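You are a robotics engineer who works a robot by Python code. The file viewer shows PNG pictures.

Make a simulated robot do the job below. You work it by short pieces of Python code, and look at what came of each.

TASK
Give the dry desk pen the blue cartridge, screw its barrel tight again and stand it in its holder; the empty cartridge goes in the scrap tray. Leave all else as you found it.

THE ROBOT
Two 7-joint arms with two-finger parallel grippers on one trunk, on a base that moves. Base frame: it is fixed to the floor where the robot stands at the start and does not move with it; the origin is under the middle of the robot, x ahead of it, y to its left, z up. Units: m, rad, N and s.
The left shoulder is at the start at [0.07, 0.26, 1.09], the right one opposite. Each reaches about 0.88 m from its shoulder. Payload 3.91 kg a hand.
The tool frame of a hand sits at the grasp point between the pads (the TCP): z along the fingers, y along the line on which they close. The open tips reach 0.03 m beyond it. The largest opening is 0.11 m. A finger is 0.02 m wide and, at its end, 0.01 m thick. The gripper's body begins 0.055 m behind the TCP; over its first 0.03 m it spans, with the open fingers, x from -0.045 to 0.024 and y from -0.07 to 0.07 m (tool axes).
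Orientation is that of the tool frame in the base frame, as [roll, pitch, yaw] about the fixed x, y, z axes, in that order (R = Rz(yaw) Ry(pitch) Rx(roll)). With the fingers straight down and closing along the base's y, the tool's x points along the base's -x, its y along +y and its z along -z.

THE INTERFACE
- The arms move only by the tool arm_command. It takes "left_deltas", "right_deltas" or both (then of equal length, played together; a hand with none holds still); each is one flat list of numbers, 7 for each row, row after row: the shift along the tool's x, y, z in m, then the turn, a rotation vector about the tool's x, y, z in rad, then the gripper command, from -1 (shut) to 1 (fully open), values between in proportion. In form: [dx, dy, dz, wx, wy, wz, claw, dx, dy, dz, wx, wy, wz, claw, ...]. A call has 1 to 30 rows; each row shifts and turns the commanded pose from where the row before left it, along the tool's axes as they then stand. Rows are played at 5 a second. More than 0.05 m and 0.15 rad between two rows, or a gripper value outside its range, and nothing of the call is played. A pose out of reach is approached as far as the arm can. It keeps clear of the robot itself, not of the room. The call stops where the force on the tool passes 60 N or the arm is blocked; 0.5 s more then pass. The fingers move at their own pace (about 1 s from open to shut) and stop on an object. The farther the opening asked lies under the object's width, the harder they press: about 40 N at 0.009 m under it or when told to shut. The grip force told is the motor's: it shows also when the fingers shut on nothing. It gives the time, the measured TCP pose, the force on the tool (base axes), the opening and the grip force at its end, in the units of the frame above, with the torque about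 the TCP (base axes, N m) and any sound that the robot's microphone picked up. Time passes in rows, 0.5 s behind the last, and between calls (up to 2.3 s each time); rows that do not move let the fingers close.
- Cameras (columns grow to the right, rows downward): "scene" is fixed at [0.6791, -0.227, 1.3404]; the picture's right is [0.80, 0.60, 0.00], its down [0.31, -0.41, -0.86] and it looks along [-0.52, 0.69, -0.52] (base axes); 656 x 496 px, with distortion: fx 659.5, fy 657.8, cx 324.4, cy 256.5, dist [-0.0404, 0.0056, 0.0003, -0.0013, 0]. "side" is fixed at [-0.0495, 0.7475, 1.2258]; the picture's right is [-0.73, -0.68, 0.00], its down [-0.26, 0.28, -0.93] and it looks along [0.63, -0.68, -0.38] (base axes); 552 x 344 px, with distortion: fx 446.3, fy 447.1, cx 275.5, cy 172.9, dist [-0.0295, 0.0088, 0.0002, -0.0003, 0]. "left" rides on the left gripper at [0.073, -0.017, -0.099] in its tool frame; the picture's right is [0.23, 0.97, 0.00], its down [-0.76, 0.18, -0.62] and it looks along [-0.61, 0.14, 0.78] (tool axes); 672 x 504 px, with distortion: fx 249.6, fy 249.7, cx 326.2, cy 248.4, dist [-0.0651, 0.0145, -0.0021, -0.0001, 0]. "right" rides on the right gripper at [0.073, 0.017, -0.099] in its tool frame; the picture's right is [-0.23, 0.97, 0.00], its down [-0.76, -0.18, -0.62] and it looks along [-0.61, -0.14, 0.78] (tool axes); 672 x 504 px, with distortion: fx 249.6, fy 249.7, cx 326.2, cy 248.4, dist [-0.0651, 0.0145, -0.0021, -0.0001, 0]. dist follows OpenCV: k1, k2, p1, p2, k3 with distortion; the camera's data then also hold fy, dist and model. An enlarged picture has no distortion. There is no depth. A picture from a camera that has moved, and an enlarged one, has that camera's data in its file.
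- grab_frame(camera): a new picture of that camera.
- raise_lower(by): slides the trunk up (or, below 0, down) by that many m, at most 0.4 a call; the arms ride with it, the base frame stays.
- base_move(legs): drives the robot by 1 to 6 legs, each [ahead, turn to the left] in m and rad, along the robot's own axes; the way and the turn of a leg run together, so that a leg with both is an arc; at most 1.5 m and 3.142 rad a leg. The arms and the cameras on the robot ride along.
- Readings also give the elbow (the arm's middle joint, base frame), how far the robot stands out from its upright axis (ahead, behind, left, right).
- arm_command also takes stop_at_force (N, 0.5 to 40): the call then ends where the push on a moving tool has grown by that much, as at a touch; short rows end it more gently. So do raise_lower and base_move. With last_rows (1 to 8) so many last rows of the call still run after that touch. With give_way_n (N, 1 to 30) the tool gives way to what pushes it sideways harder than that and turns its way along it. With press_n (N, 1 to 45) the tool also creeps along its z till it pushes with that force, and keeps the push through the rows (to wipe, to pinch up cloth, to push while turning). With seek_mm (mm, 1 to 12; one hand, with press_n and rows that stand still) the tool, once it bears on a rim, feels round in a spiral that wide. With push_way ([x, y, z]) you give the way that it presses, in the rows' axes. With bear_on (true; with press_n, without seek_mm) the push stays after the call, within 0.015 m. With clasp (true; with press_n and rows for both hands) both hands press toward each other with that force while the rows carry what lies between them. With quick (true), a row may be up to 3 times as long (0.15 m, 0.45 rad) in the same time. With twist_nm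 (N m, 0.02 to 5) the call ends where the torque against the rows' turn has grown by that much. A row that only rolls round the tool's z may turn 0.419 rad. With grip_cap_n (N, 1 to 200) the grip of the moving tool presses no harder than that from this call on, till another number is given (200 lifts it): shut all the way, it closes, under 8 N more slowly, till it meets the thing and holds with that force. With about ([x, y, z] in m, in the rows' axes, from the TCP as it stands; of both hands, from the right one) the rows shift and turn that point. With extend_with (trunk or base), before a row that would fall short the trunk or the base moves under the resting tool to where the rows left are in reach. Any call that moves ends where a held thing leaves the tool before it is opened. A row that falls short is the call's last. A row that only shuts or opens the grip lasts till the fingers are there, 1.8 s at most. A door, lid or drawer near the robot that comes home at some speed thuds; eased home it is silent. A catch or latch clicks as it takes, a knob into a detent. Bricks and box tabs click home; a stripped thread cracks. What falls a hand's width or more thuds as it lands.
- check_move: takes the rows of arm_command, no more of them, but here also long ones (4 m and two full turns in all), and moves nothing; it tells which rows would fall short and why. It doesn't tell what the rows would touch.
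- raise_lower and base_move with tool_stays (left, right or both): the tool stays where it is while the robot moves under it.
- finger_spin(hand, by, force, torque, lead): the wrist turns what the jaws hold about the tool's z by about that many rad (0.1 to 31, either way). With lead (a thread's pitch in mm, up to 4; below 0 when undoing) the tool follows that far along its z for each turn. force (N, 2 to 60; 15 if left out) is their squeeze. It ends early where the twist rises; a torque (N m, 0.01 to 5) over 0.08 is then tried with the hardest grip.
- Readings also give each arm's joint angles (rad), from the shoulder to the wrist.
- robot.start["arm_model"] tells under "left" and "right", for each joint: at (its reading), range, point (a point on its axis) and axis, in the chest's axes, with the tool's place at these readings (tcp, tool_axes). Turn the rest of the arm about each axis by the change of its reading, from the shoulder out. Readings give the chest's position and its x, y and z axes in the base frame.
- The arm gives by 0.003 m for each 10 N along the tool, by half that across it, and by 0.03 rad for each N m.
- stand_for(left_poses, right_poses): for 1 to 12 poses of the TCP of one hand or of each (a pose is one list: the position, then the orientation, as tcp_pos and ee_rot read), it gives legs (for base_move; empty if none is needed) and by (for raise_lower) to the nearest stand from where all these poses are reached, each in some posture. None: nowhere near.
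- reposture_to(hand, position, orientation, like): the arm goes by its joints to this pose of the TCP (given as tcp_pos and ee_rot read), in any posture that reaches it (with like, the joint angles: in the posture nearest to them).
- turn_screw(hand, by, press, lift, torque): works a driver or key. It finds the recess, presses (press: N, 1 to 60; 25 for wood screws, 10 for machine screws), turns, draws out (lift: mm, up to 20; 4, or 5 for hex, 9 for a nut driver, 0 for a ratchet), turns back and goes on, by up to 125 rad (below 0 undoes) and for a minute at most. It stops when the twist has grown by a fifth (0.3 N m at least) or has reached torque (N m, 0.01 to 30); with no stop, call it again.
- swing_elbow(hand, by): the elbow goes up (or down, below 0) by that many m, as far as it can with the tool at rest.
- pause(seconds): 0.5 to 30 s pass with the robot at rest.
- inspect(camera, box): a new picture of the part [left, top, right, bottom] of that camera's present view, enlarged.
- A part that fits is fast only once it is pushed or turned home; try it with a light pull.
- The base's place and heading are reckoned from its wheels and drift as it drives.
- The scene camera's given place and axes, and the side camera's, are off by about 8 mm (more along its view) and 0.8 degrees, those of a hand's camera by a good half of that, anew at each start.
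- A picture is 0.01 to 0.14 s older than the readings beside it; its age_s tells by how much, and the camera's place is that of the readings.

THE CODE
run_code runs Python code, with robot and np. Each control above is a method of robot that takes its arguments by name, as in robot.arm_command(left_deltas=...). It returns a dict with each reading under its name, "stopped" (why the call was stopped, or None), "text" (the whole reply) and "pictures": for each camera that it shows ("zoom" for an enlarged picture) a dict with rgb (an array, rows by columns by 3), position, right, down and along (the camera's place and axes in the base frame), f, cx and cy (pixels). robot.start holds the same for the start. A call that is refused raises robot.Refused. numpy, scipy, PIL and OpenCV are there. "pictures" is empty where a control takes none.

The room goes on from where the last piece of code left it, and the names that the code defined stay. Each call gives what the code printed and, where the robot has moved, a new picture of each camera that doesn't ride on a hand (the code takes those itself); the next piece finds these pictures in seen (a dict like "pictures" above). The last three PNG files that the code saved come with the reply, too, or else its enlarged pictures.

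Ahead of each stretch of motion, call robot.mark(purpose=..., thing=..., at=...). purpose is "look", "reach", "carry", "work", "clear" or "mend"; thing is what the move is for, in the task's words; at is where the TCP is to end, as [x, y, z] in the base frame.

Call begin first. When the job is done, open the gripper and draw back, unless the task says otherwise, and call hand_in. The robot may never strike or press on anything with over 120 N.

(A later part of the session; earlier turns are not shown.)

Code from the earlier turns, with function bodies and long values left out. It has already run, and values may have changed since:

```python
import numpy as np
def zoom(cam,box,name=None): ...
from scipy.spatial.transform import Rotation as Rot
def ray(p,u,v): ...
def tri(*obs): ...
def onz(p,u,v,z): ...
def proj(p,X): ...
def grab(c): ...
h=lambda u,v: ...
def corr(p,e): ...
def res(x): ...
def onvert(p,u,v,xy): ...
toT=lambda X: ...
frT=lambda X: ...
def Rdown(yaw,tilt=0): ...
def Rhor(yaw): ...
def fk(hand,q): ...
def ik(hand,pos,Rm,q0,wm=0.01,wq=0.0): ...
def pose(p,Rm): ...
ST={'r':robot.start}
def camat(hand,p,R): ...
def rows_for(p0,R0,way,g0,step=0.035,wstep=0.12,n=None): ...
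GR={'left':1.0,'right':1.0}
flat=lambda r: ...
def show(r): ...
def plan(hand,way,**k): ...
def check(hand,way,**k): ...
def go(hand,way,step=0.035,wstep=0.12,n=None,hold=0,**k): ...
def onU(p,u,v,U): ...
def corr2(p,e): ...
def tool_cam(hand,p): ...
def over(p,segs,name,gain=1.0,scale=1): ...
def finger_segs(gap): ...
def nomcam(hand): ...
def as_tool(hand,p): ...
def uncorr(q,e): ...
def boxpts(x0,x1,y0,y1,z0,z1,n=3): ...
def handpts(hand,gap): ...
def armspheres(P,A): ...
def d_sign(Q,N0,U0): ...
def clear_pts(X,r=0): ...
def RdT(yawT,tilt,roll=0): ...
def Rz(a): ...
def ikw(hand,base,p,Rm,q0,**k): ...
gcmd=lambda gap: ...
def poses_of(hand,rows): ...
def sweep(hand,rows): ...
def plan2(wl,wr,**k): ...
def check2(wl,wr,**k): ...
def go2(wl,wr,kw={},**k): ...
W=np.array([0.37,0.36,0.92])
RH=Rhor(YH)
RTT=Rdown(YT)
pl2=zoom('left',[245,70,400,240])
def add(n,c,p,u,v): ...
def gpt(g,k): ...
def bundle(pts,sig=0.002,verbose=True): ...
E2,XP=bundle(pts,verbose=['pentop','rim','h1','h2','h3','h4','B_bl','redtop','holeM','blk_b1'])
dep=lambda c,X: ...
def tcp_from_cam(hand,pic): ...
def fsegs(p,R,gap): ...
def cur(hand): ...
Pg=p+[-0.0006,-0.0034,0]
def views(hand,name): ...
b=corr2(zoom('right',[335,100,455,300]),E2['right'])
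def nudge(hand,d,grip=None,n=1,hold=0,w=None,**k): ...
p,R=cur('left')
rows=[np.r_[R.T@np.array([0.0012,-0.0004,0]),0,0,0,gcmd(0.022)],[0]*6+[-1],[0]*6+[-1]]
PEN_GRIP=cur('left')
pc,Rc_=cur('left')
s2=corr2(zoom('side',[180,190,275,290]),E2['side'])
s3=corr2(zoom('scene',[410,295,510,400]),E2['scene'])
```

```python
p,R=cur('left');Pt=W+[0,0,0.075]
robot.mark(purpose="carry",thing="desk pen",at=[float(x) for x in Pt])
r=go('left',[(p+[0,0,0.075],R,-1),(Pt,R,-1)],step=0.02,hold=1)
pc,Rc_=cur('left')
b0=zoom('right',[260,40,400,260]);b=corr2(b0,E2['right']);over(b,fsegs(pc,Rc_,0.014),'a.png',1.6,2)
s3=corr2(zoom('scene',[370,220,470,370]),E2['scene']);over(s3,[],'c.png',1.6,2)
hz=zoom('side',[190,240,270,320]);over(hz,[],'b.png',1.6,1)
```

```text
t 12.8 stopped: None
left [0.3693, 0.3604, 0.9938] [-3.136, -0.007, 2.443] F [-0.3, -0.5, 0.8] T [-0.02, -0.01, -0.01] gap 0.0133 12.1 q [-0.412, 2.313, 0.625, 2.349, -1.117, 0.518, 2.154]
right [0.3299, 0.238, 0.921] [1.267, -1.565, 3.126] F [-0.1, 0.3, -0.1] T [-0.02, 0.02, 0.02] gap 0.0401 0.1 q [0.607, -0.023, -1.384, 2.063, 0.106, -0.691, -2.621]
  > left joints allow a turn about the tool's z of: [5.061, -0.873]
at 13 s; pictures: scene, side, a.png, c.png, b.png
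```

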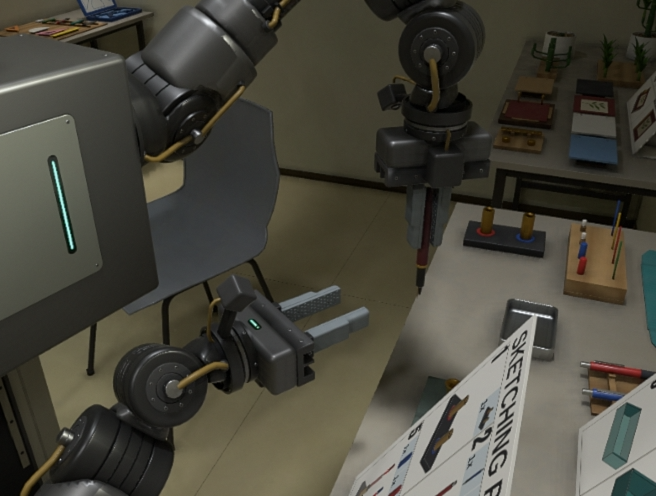

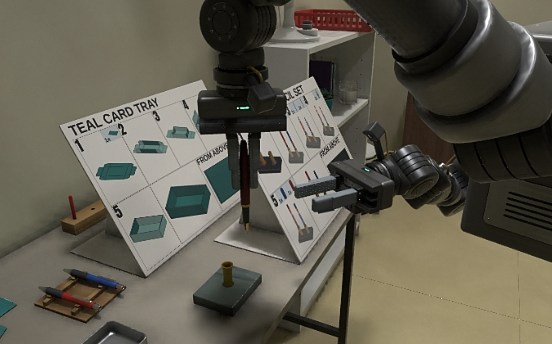

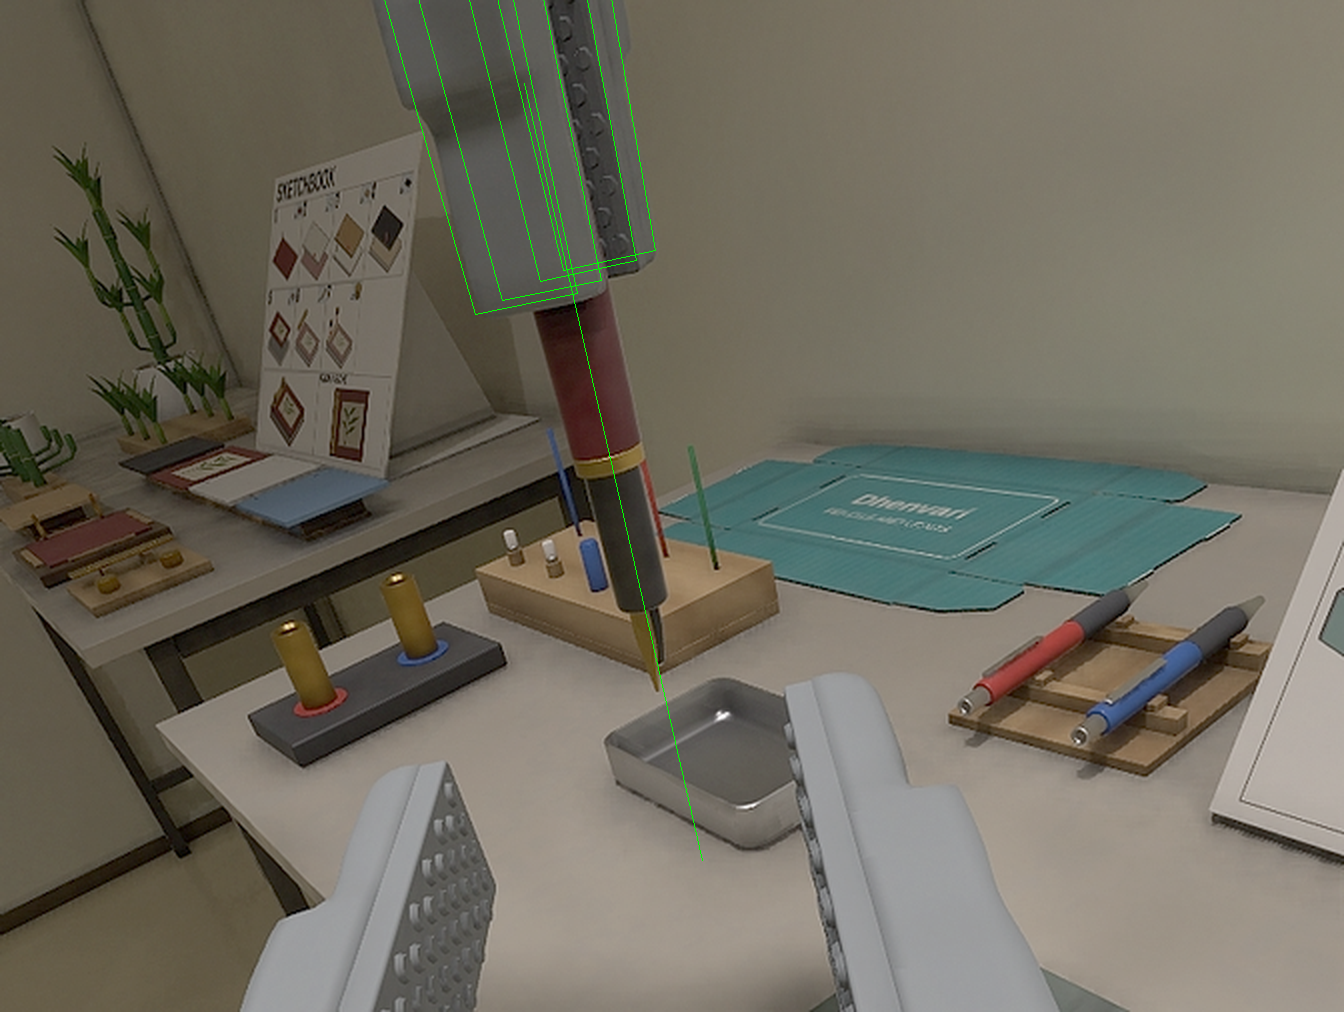

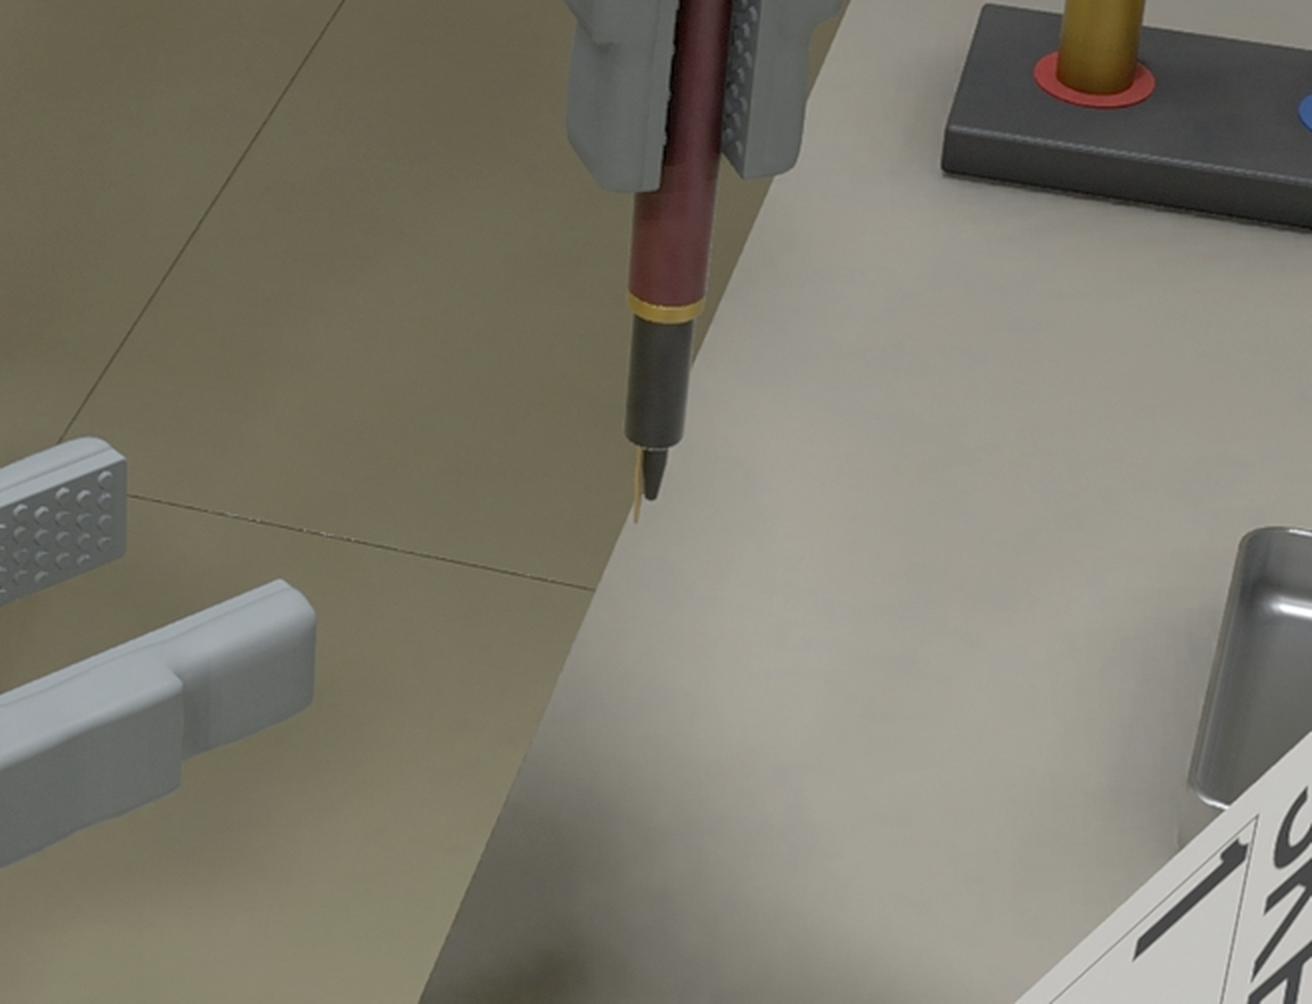

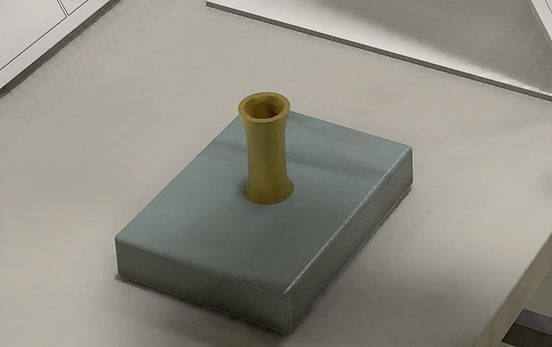

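```python
pl,Rl=cur('left');pr,Rr=cur('right')
def onaxis(c,u,v,p0,d0):
    o,d=ray(c,u,v);A=np.c_[d,-d0];t=np.linalg.lstsq(A,p0-o,rcond=None)[0];return o+t[0]*d,t[1],(o+t[0]*d)-(p0+t[1]*d0)
for nm,q in(('ringtop',(608,453)),('ringbot',(612,466)),('secbot',(642,599)),('nib',(658,691))):
    X,t,e=onaxis(b,*h(*q),pl,Rl[:,2]);print(nm,X,round(t,4),e,'inH',Rr.T@(X-pr))
for nm,q in(('ringbot',(666,308)),('secbot',(654,433))):
    X,t,e=onaxis(s3,*h(*q),pl,Rl[:,2]);print(nm,X,round(t,4),e)
print('sec dia',58/2/s3['f']*dep(s3,X))
print('tilts',Rot.from_matrix(Rl@RTT.T).as_rotvec(),Rot.from_matrix(Rr@RH.T).as_rotvec(),Rr.T@Rl[:,2])
```

```text
ringtop [0.3683 0.3609 0.938 ] 0.0561 [-0.0002  0.0001  0.    ] inH [ 0.0166 -0.002   0.129 ]
ringbot [0.3685 0.3609 0.9356] 0.0585 [-0.  0.  0.] inH [ 0.0142 -0.0019  0.129 ]
secbot [0.3681 0.3609 0.9093] 0.0847 [-0.0001  0.      0.    ] inH [-0.0121 -0.0023  0.1289]
nib [0.3669 0.3611 0.889 ] 0.105 [-0.0012  0.0003  0.    ] inH [-0.0324 -0.0037  0.1287]
ringbot [0.3676 0.3604 0.9359] 0.0582 [-0.0009 -0.0005  0.    ]
secbot [0.3673 0.3604 0.91  ] 0.084 [-0.001  -0.0005  0.    ]
sec dia 0.010151988615154265
tilts [0.0002 0.0083 0.0014] [-0.0006 -0.006   0.0005] [-0.9999 -0.0138 -0.0038]
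at 13 s; pictures: none, as the robot has not moved
```

```python
Pr=pr+Rr@np.array([0.001,-0.0021,0.124]);Rr2=Rr@Rot.from_rotvec([0,0,0.009]).as_matrix()
robot.mark(purpose="reach",thing="desk pen's grip section",at=[float(x) for x in Pr])
r=go('right',[(Pr,Rr2,gcmd(0.028))],step=0.025,hold=1)
def handcam(hand,box):
    """enlarged picture with the calibrated camera in the hand's own tool frame"""
    p=zoom(hand,box);return corr2(as_tool(hand,p),E2[hand])
I3=np.eye(3)
def axseg(p0,d,a,b_):return [np.array(p0)+np.array(d)*a,np.array(p0)+np.array(d)*b_]
hc=handcam('right',[240,90,420,300]);over(hc,fsegs(np.zeros(3),I3,0.028)[:4]+[axseg((0,0,0.005),(1,0,0),-0.04,0.06)],'a.png',1.6,2)
lc=handcam('left',[240,90,420,290]);over(lc,[axseg((0,0,0),(0,0,1),-0.02,0.11)],'b.png',1.6,2)
s2=corr2(zoom('side',[205,165,295,240]),E2['side']);over(s2,[],'c.png',1.6,2)
```

```text
t 15.7 stopped: None
left [0.369, 0.3606, 0.9935] [-3.137, -0.004, 2.443] F [-0.6, 0.6, -0.6] T [0.01, -0.01, 0.03] gap 0.0133 12.2 q [-0.414, 2.313, 0.621, 2.353, -1.114, 0.511, 2.155]
right [0.3656, 0.3567, 0.9219] [-1.508, -1.566, -0.383] F [0.3, 0.9, 0.4] T [0.01, 0.03, 0.01] gap 0.0284 0.1 q [0.869, -0.278, -1.553, 1.613, 0.225, -0.555, -2.37]
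  > right joints allow a turn about the tool's z of: [0.349, -1.222]
at 16 s; pictures: scene, side, a.png, b.png, c.png
```

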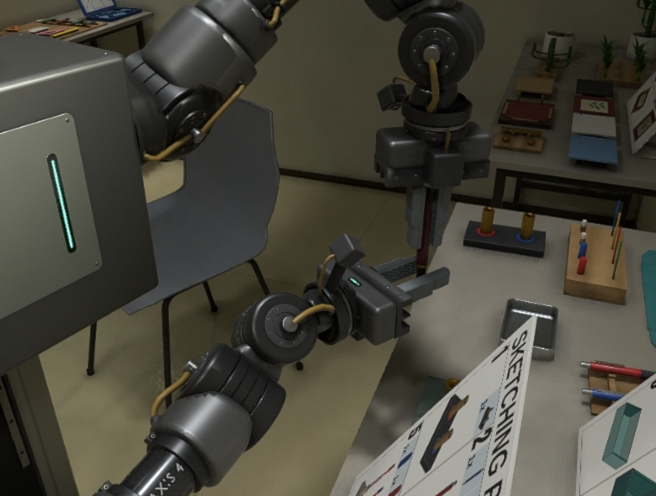

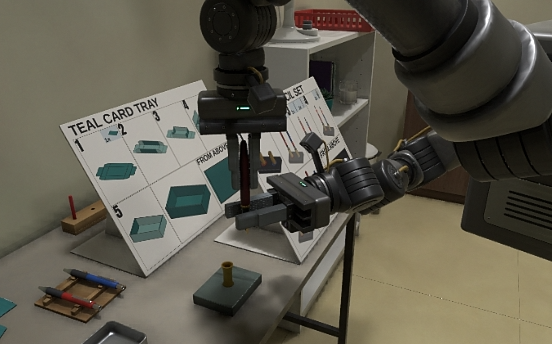

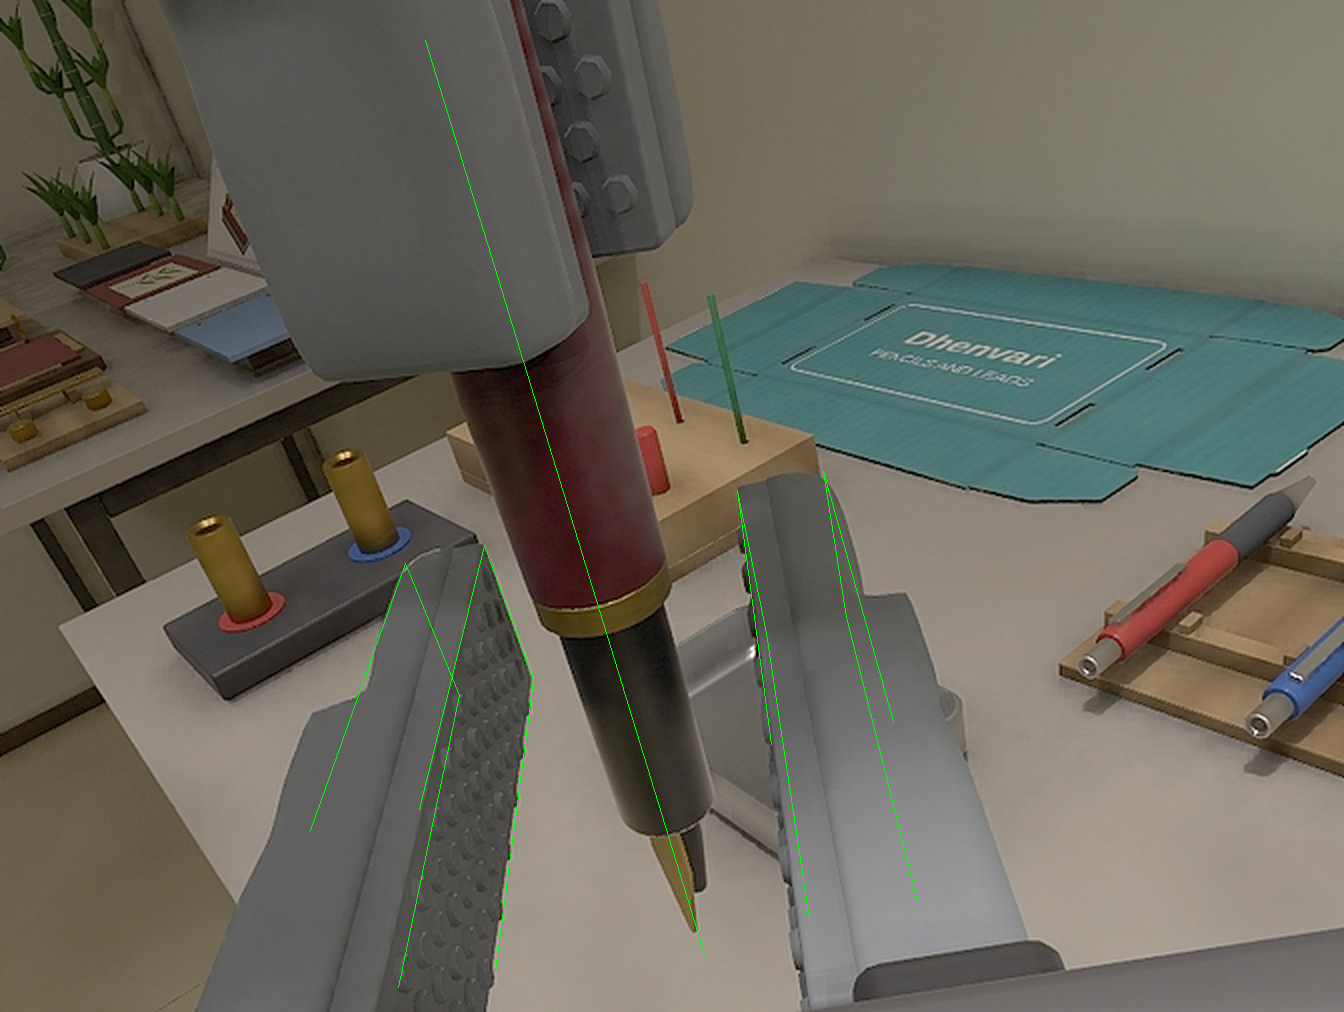

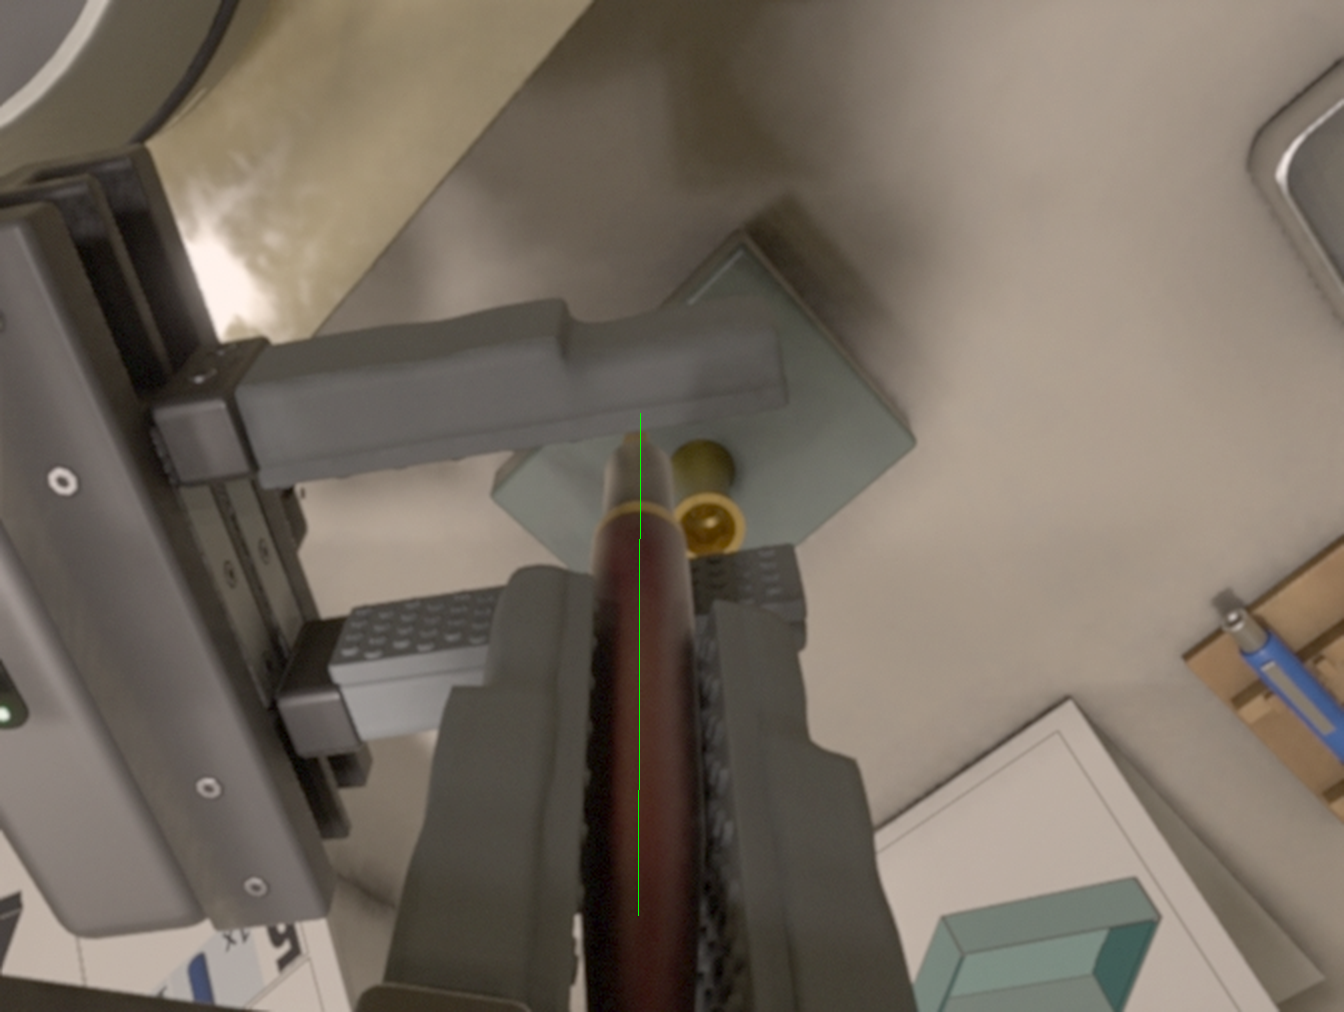

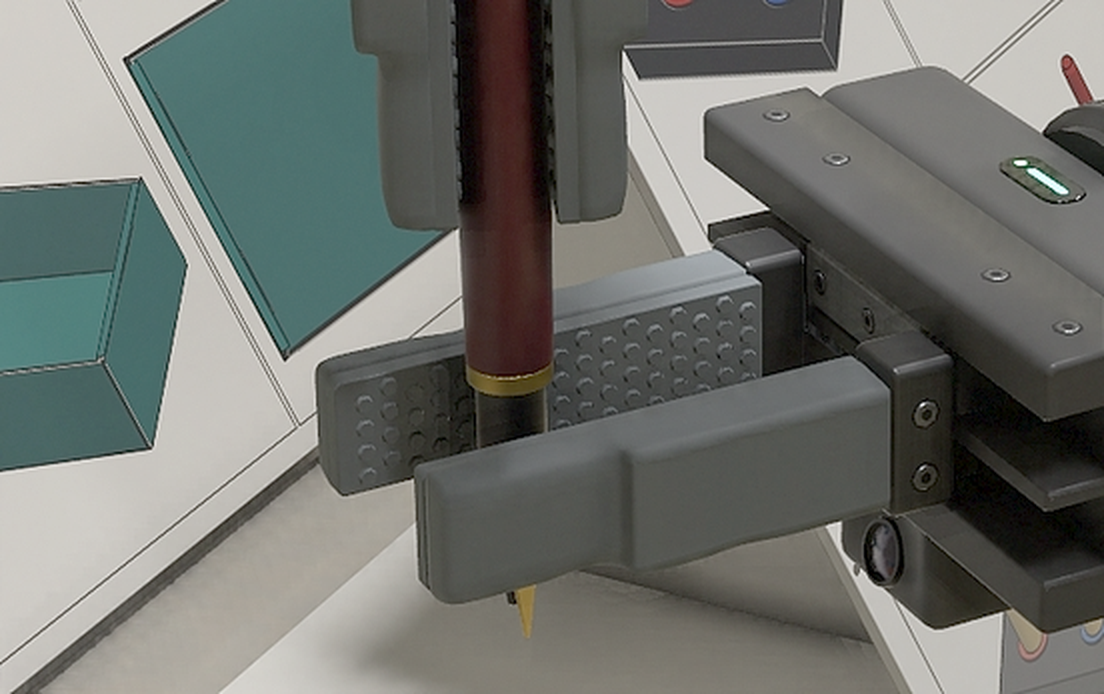

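```python
xr=onz(hc,*h(608,636),0.005-0.0066);xs=onz(hc,*h(667,835),0.005-0.0052);print(xr,xs)
assert xr[0]>0.0115
robot.mark(purpose="reach",thing="desk pen's grip section",at=[float(x) for x in Pr])
r=show(robot.arm_command(right_deltas=[0,0,0,0,0,0,-1]*2,grip_cap_n=35));GR['right']=-1
hc=handcam('right',[240,90,420,300]);over(hc,[axseg((0,0,0.005),(1,0,0),-0.04,0.06)],'a.png',1.6,2)
print(r['text'])
```

```text
[ 0.012   0.0013 -0.0016] [-0.0145  0.0009 -0.0002]
t 17.7 stopped: None
left [0.3688, 0.3603, 0.9937] [-3.14, -0.007, 2.445] F [0.0, 1.7, -1.1] T [-0.01, 0.11, 0.01] gap 0.0133 11.8 q [-0.414, 2.316, 0.621, 2.354, -1.114, 0.51, 2.159]
right [0.3663, 0.3569, 0.9217] [-1.249, -1.566, -0.645] F [1.5, -0.7, 0.4] T [0.11, -0.07, -0.02] gap 0.0098 31.3 q [0.869, -0.278, -1.553, 1.611, 0.227, -0.553, -2.372]
  > right joints allow a turn about the tool's z of: [0.349, -1.222]
time: 17.7
left_tcp_pos: [0.3688, 0.3603, 0.9937]
left_ee_rot: [-3.14, -0.007, 2.445]
left_ft_force: [0.0, 1.7, -1.1]
left_mean force: [-0.2, 0.11, 0.03]
left_torque: [-0.01, 0.11, 0.01]
left_finger_gap: 0.0133
left_grip_force: 11.8
left_joint angles: [-0.414, 2.316, 0.621, 2.354, -1.114, 0.51, 2.159]
left_elbow: [0.201, 0.5252, 1.3309]
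right_tcp_pos: [0.3663, 0.3569, 0.9217]
right_ee_rot: [-1.249, -1.566, -0.645]
right_ft_force: [1.5, -0.7, 0.4]
right_mean force: [0.19, -0.29, -0.01]
right_torque: [0.11, -0.07, -0.02]
right_finger_gap: 0.0098
right_grip_force: 31.3
right_joint angles: [0.869, -0.278, -1.553, 1.611, 0.227, -0.553, -2.372]
right_elbow: [0.3435, -0.127, 0.8616]
right joints allow a turn about the tool's z of: [0.349, -1.222]
trunk travel left (down, up): [-0.6, 0.34]
robot x, y, heading: [-0.0042, 0.0011, -0.004]
stands out: [0.424, 0.284, 0.606, 0.33]
chest position: [0.0004, 0.001, 1.0914]
chest axes: [[1.0, 0.0, -0.0001], [0.0, 1.0, -0.0004], [0.0001, 0.0004, 1.0]]
at 18 s; pictures: scene, side, a.png
```

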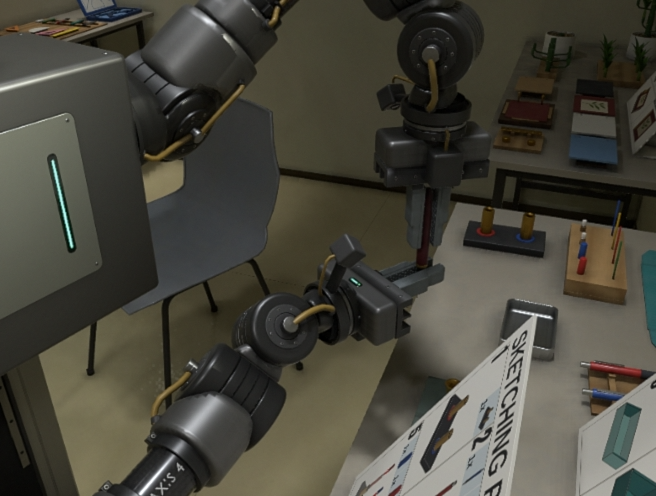

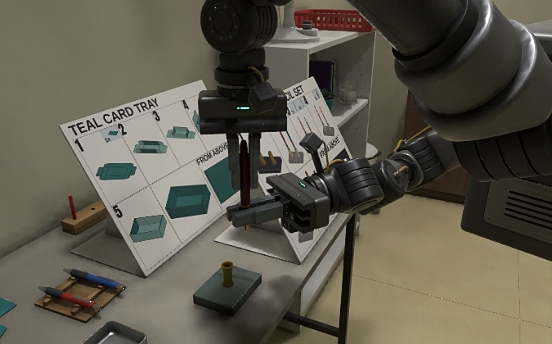

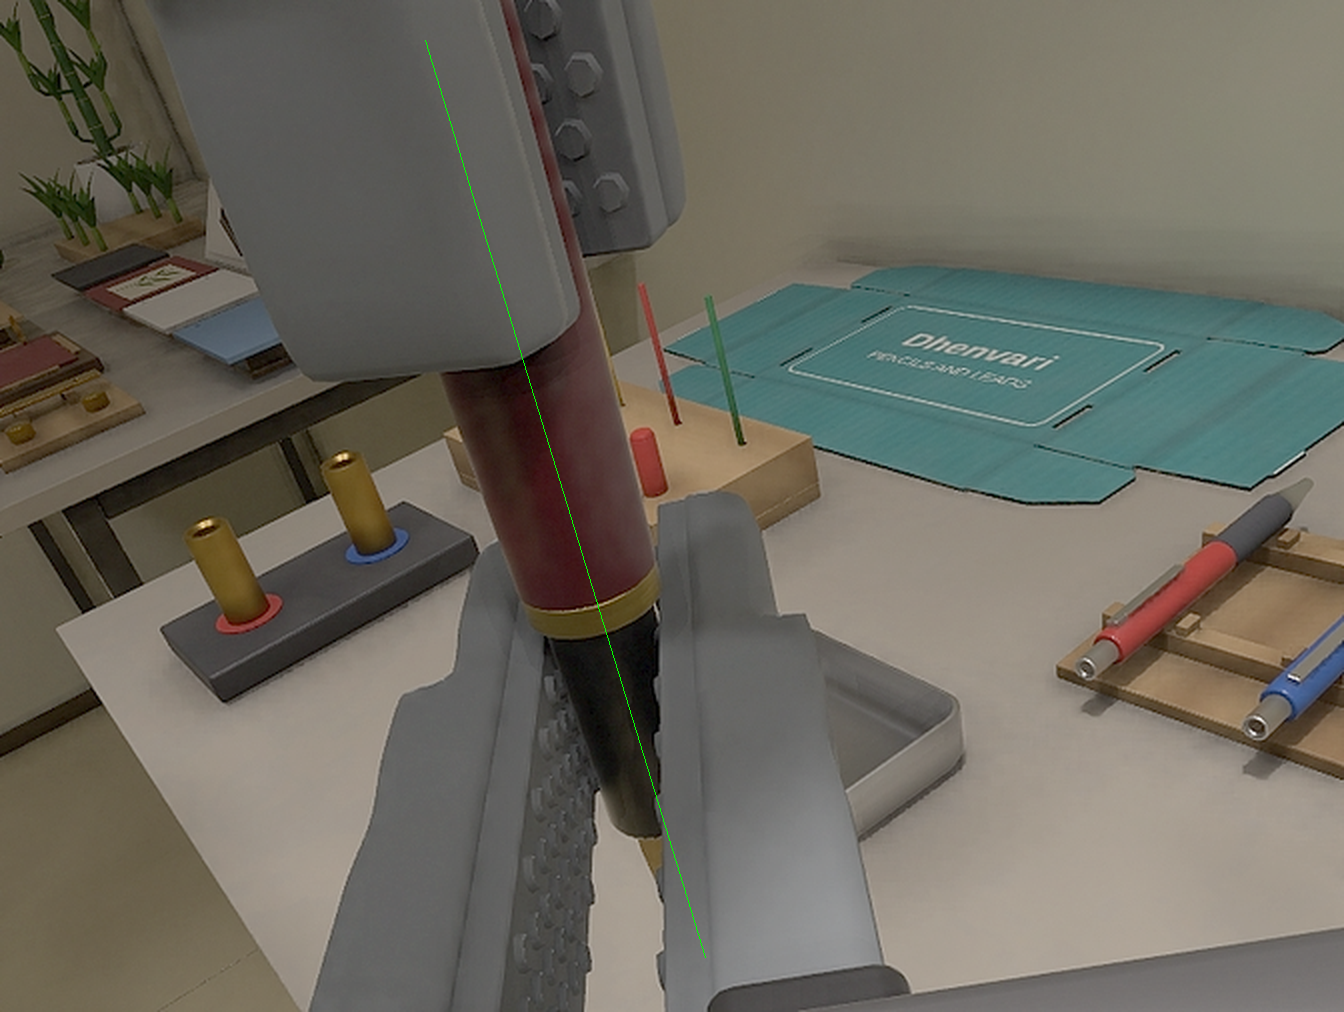

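```python
SPIN0=cur('left');H0=cur('right');print(SPIN0[0],H0[0])
hc_closed=hc
robot.mark(purpose="work",thing="barrel",at=[float(x) for x in SPIN0[0]+[0,0,0.004]])
r=show(robot.finger_spin(hand='left',by=-22,force=15,torque=0.2,lead=-1.0))
hc=handcam('right',[240,90,420,300]);over(hc,[],'a.png',1.6,2)
```

```text
[0.3685 0.361  0.9929] [0.3661 0.3565 0.9221]
t 85.4 stopped: None
left [0.3688, 0.3614, 0.9992] [3.129, -0.003, 2.979] F [0.2, 0.1, -0.3] T [-0.02, 0.08, -0.02] gap 0.022 0.0 q [-0.3, 2.443, 0.405, 2.353, -0.916, 0.517, 2.688]
right [0.3663, 0.3566, 0.9242] [-1.707, -1.558, -0.186] F [-0.8, -0.4, -0.2] T [0.02, -0.06, -0.04] gap 0.0098 31.2 q [0.873, -0.283, -1.546, 1.607, 0.213, -0.557, -2.358]
  > fingers rolled: -16.232
  > strokes: 6
at 85 s; pictures: scene, side, a.png
```

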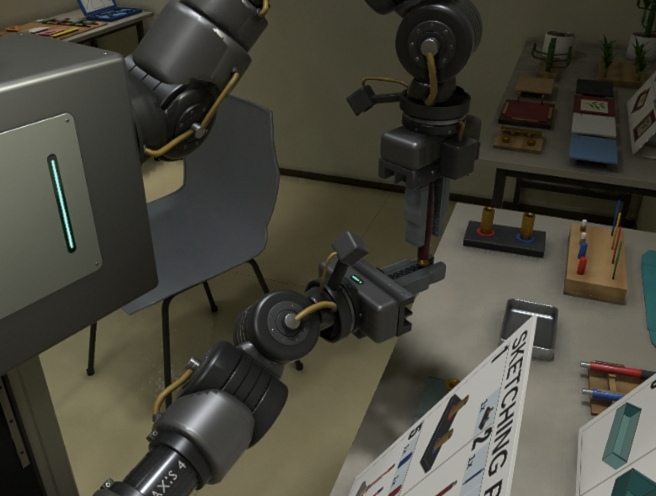

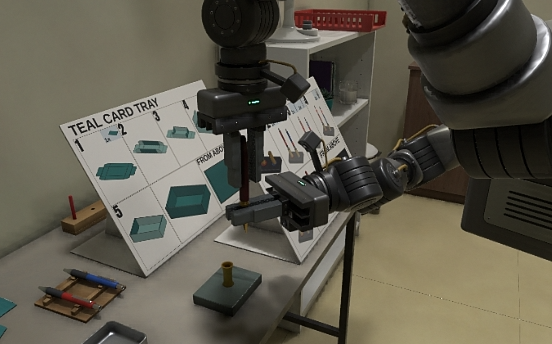

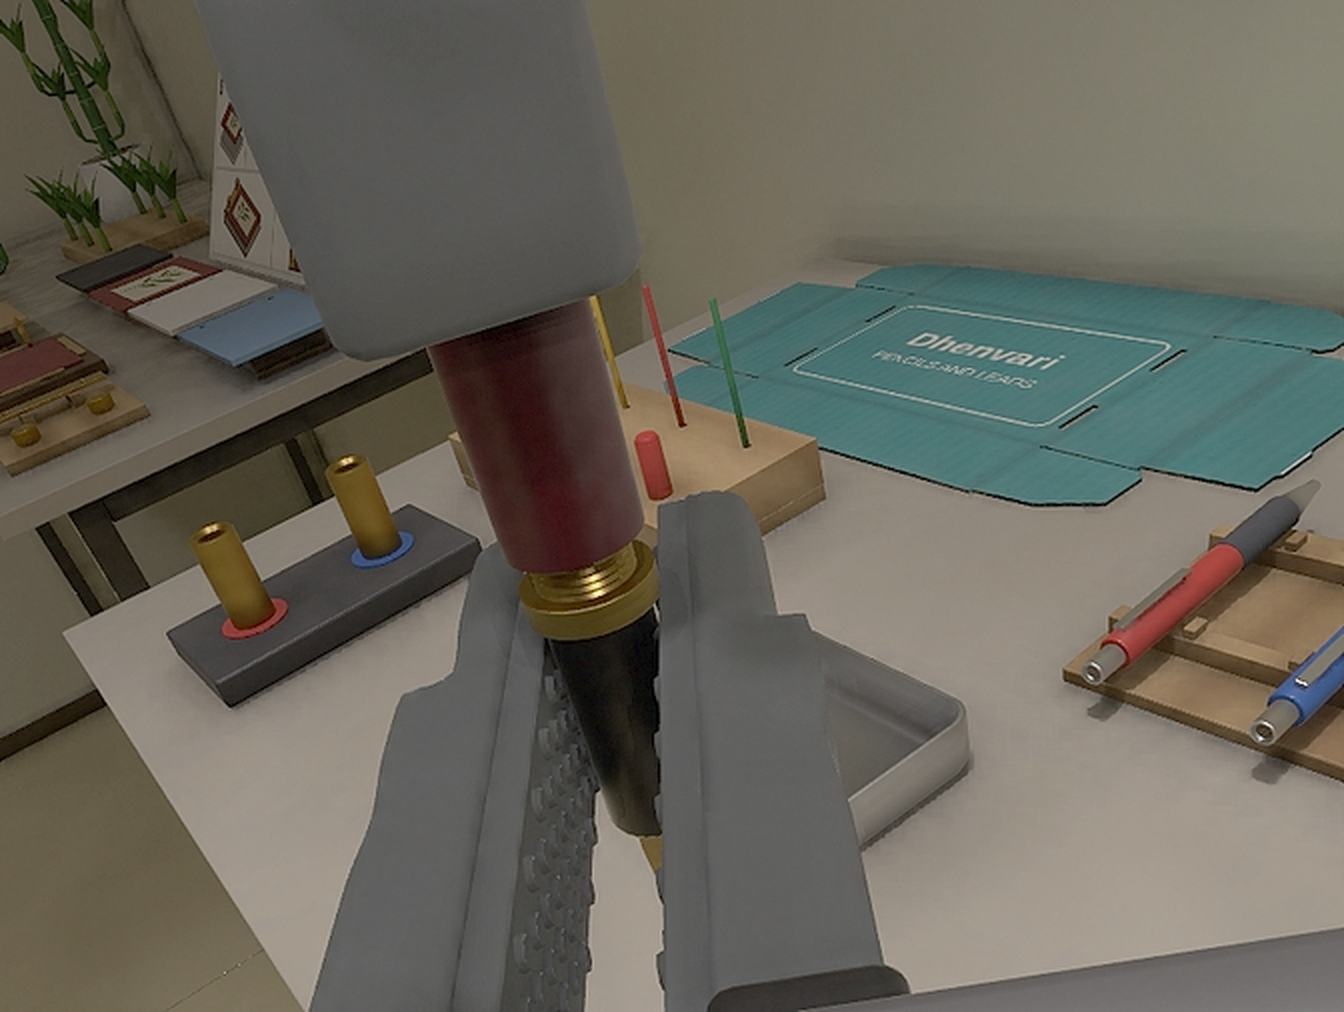

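```python
print(r['text'])
zt=handcam('right',[290,170,360,235]);over(zt,[],'a.png',1.6,2)
xb=onz(hc,*h(583,568),0.005-0.0068);xt=onz(hc,*h(596,608),0.005-0.0068);print(xb,xt,(xb-xt)[0]/(16.232/6.283))
s2=corr2(zoom('side',[205,165,295,240]),E2['side']);over(s2,[],'c.png',1.6,2)
```

```text
time: 85.4
left_tcp_pos: [0.3688, 0.3614, 0.9992]
left_ee_rot: [3.129, -0.003, 2.979]
left_ft_force: [0.2, 0.1, -0.3]
left_mean force: [0.26, 0.2, 0.17]
left_torque: [-0.02, 0.08, -0.02]
left_finger_gap: 0.022
left_grip_force: 0.0
left_joint angles: [-0.3, 2.443, 0.405, 2.353, -0.916, 0.517, 2.688]
left_elbow: [0.1849, 0.4958, 1.3679]
right_tcp_pos: [0.3663, 0.3566, 0.9242]
right_ee_rot: [-1.707, -1.558, -0.186]
right_ft_force: [-0.8, -0.4, -0.2]
right_mean force: [-0.16, -0.46, -0.15]
right_torque: [0.02, -0.06, -0.04]
right_finger_gap: 0.0098
right_grip_force: 31.2
right_joint angles: [0.873, -0.283, -1.546, 1.607, 0.213, -0.557, -2.358]
right_elbow: [0.3411, -0.1238, 0.8653]
trunk travel left (down, up): [-0.601, 0.339]
robot x, y, heading: [-0.0042, 0.0011, -0.004]
stands out: [0.42, 0.284, 0.573, 0.33]
chest position: [0.0005, 0.0009, 1.0913]
chest axes: [[1.0, 0.0, -0.0001], [0.0, 1.0, -0.0003], [0.0001, 0.0003, 1.0]]
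fingers rolled: -16.232
strokes: 6
[ 0.0194  0.001  -0.0018] [ 0.0152  0.001  -0.0018] 0.0016306164700624613
at 85 s; pictures: a.png, c.png
```

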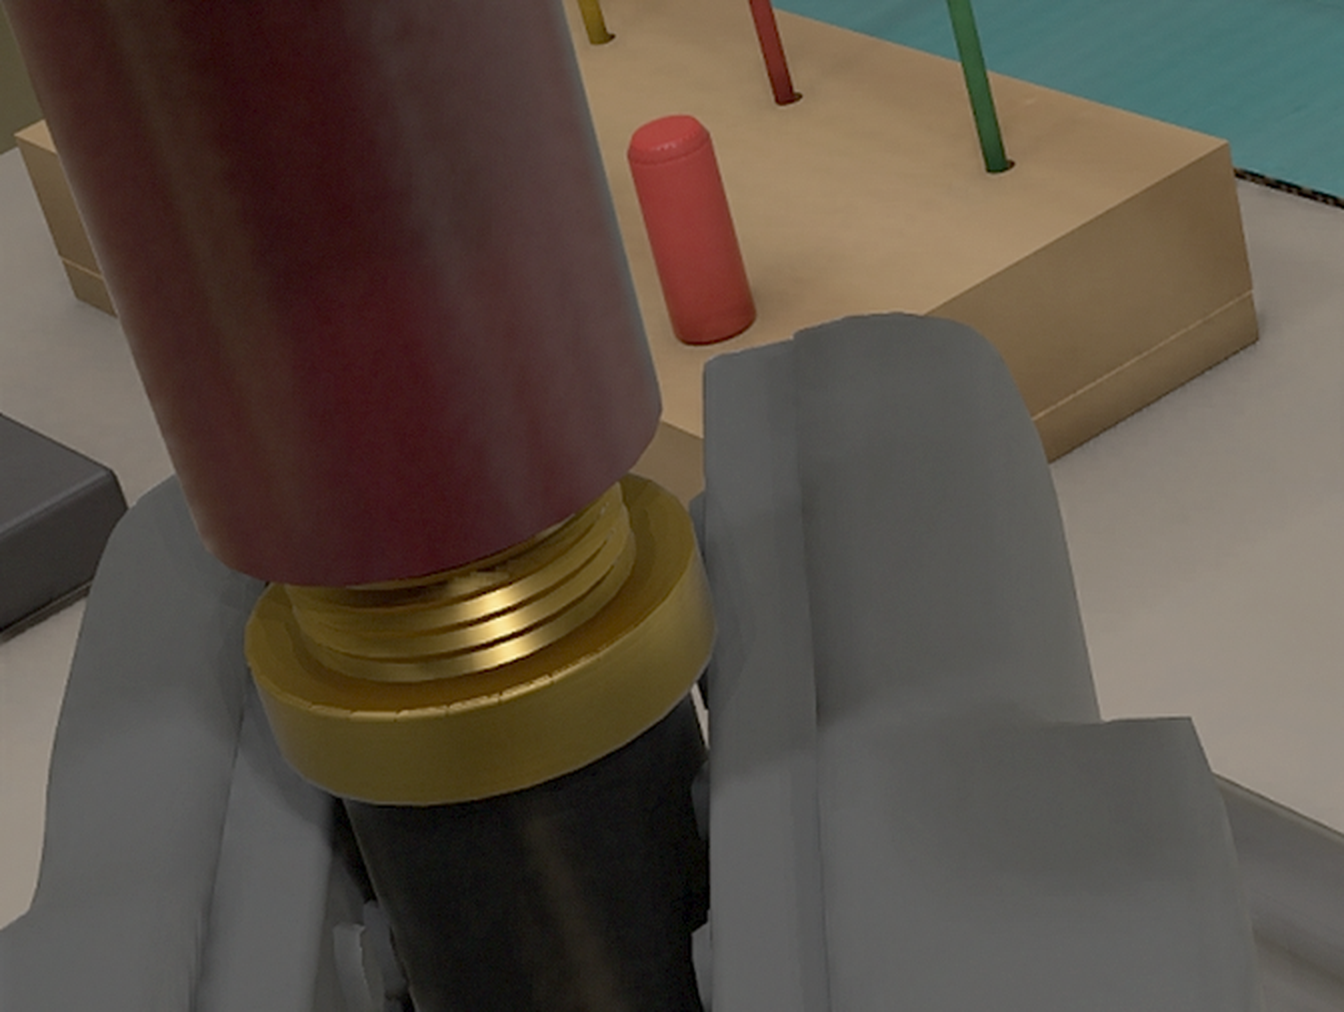

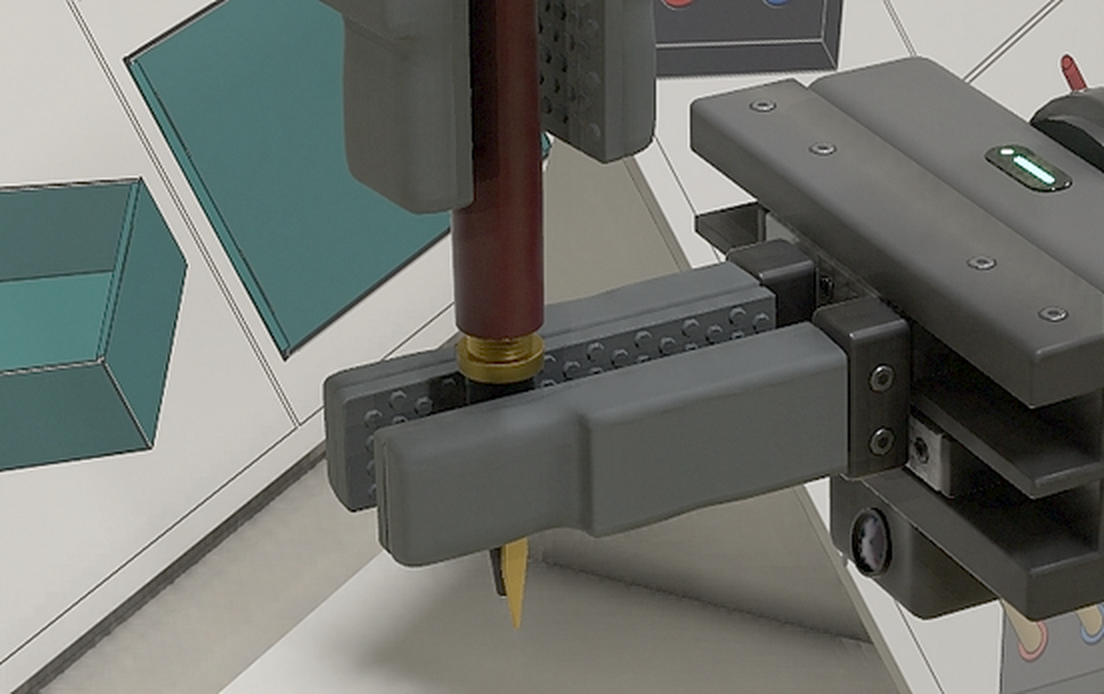

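```python
p,R=cur('left')
robot.mark(purpose="work",thing="barrel",at=[float(x) for x in p+[0,0,0.004]])
r=show(robot.finger_spin(hand='left',by=-16,force=15,lead=-1.5))
hc=handcam('right',[240,90,420,300]);over(hc,[],'a.png',1.6,2)
s2=corr2(zoom('side',[205,165,295,240]),E2['side']);over(s2,[],'c.png',1.6,2)
```

```text
t 102.1 stopped: it has come off its thread and is still held
left [0.3687, 0.3622, 1.005] [3.13, 0.003, 2.805] F [-0.3, 0.1, 0.2] T [-0.01, -0.01, 0.03] gap 0.013 12.1 q [-0.319, 2.389, 0.492, 2.349, -1.005, 0.529, 2.512]
right [0.3664, 0.3565, 0.9241] [-1.708, -1.558, -0.185] F [-0.4, -0.4, -0.1] T [0.04, -0.02, -0.01] gap 0.0098 31.0 q [0.873, -0.283, -1.546, 1.607, 0.215, -0.557, -2.358]
  > fingers rolled: -2.967
  > strokes: 2
  > stopped: it has come off its thread and is still held
at 102 s; pictures: scene, side, a.png, c.png
```

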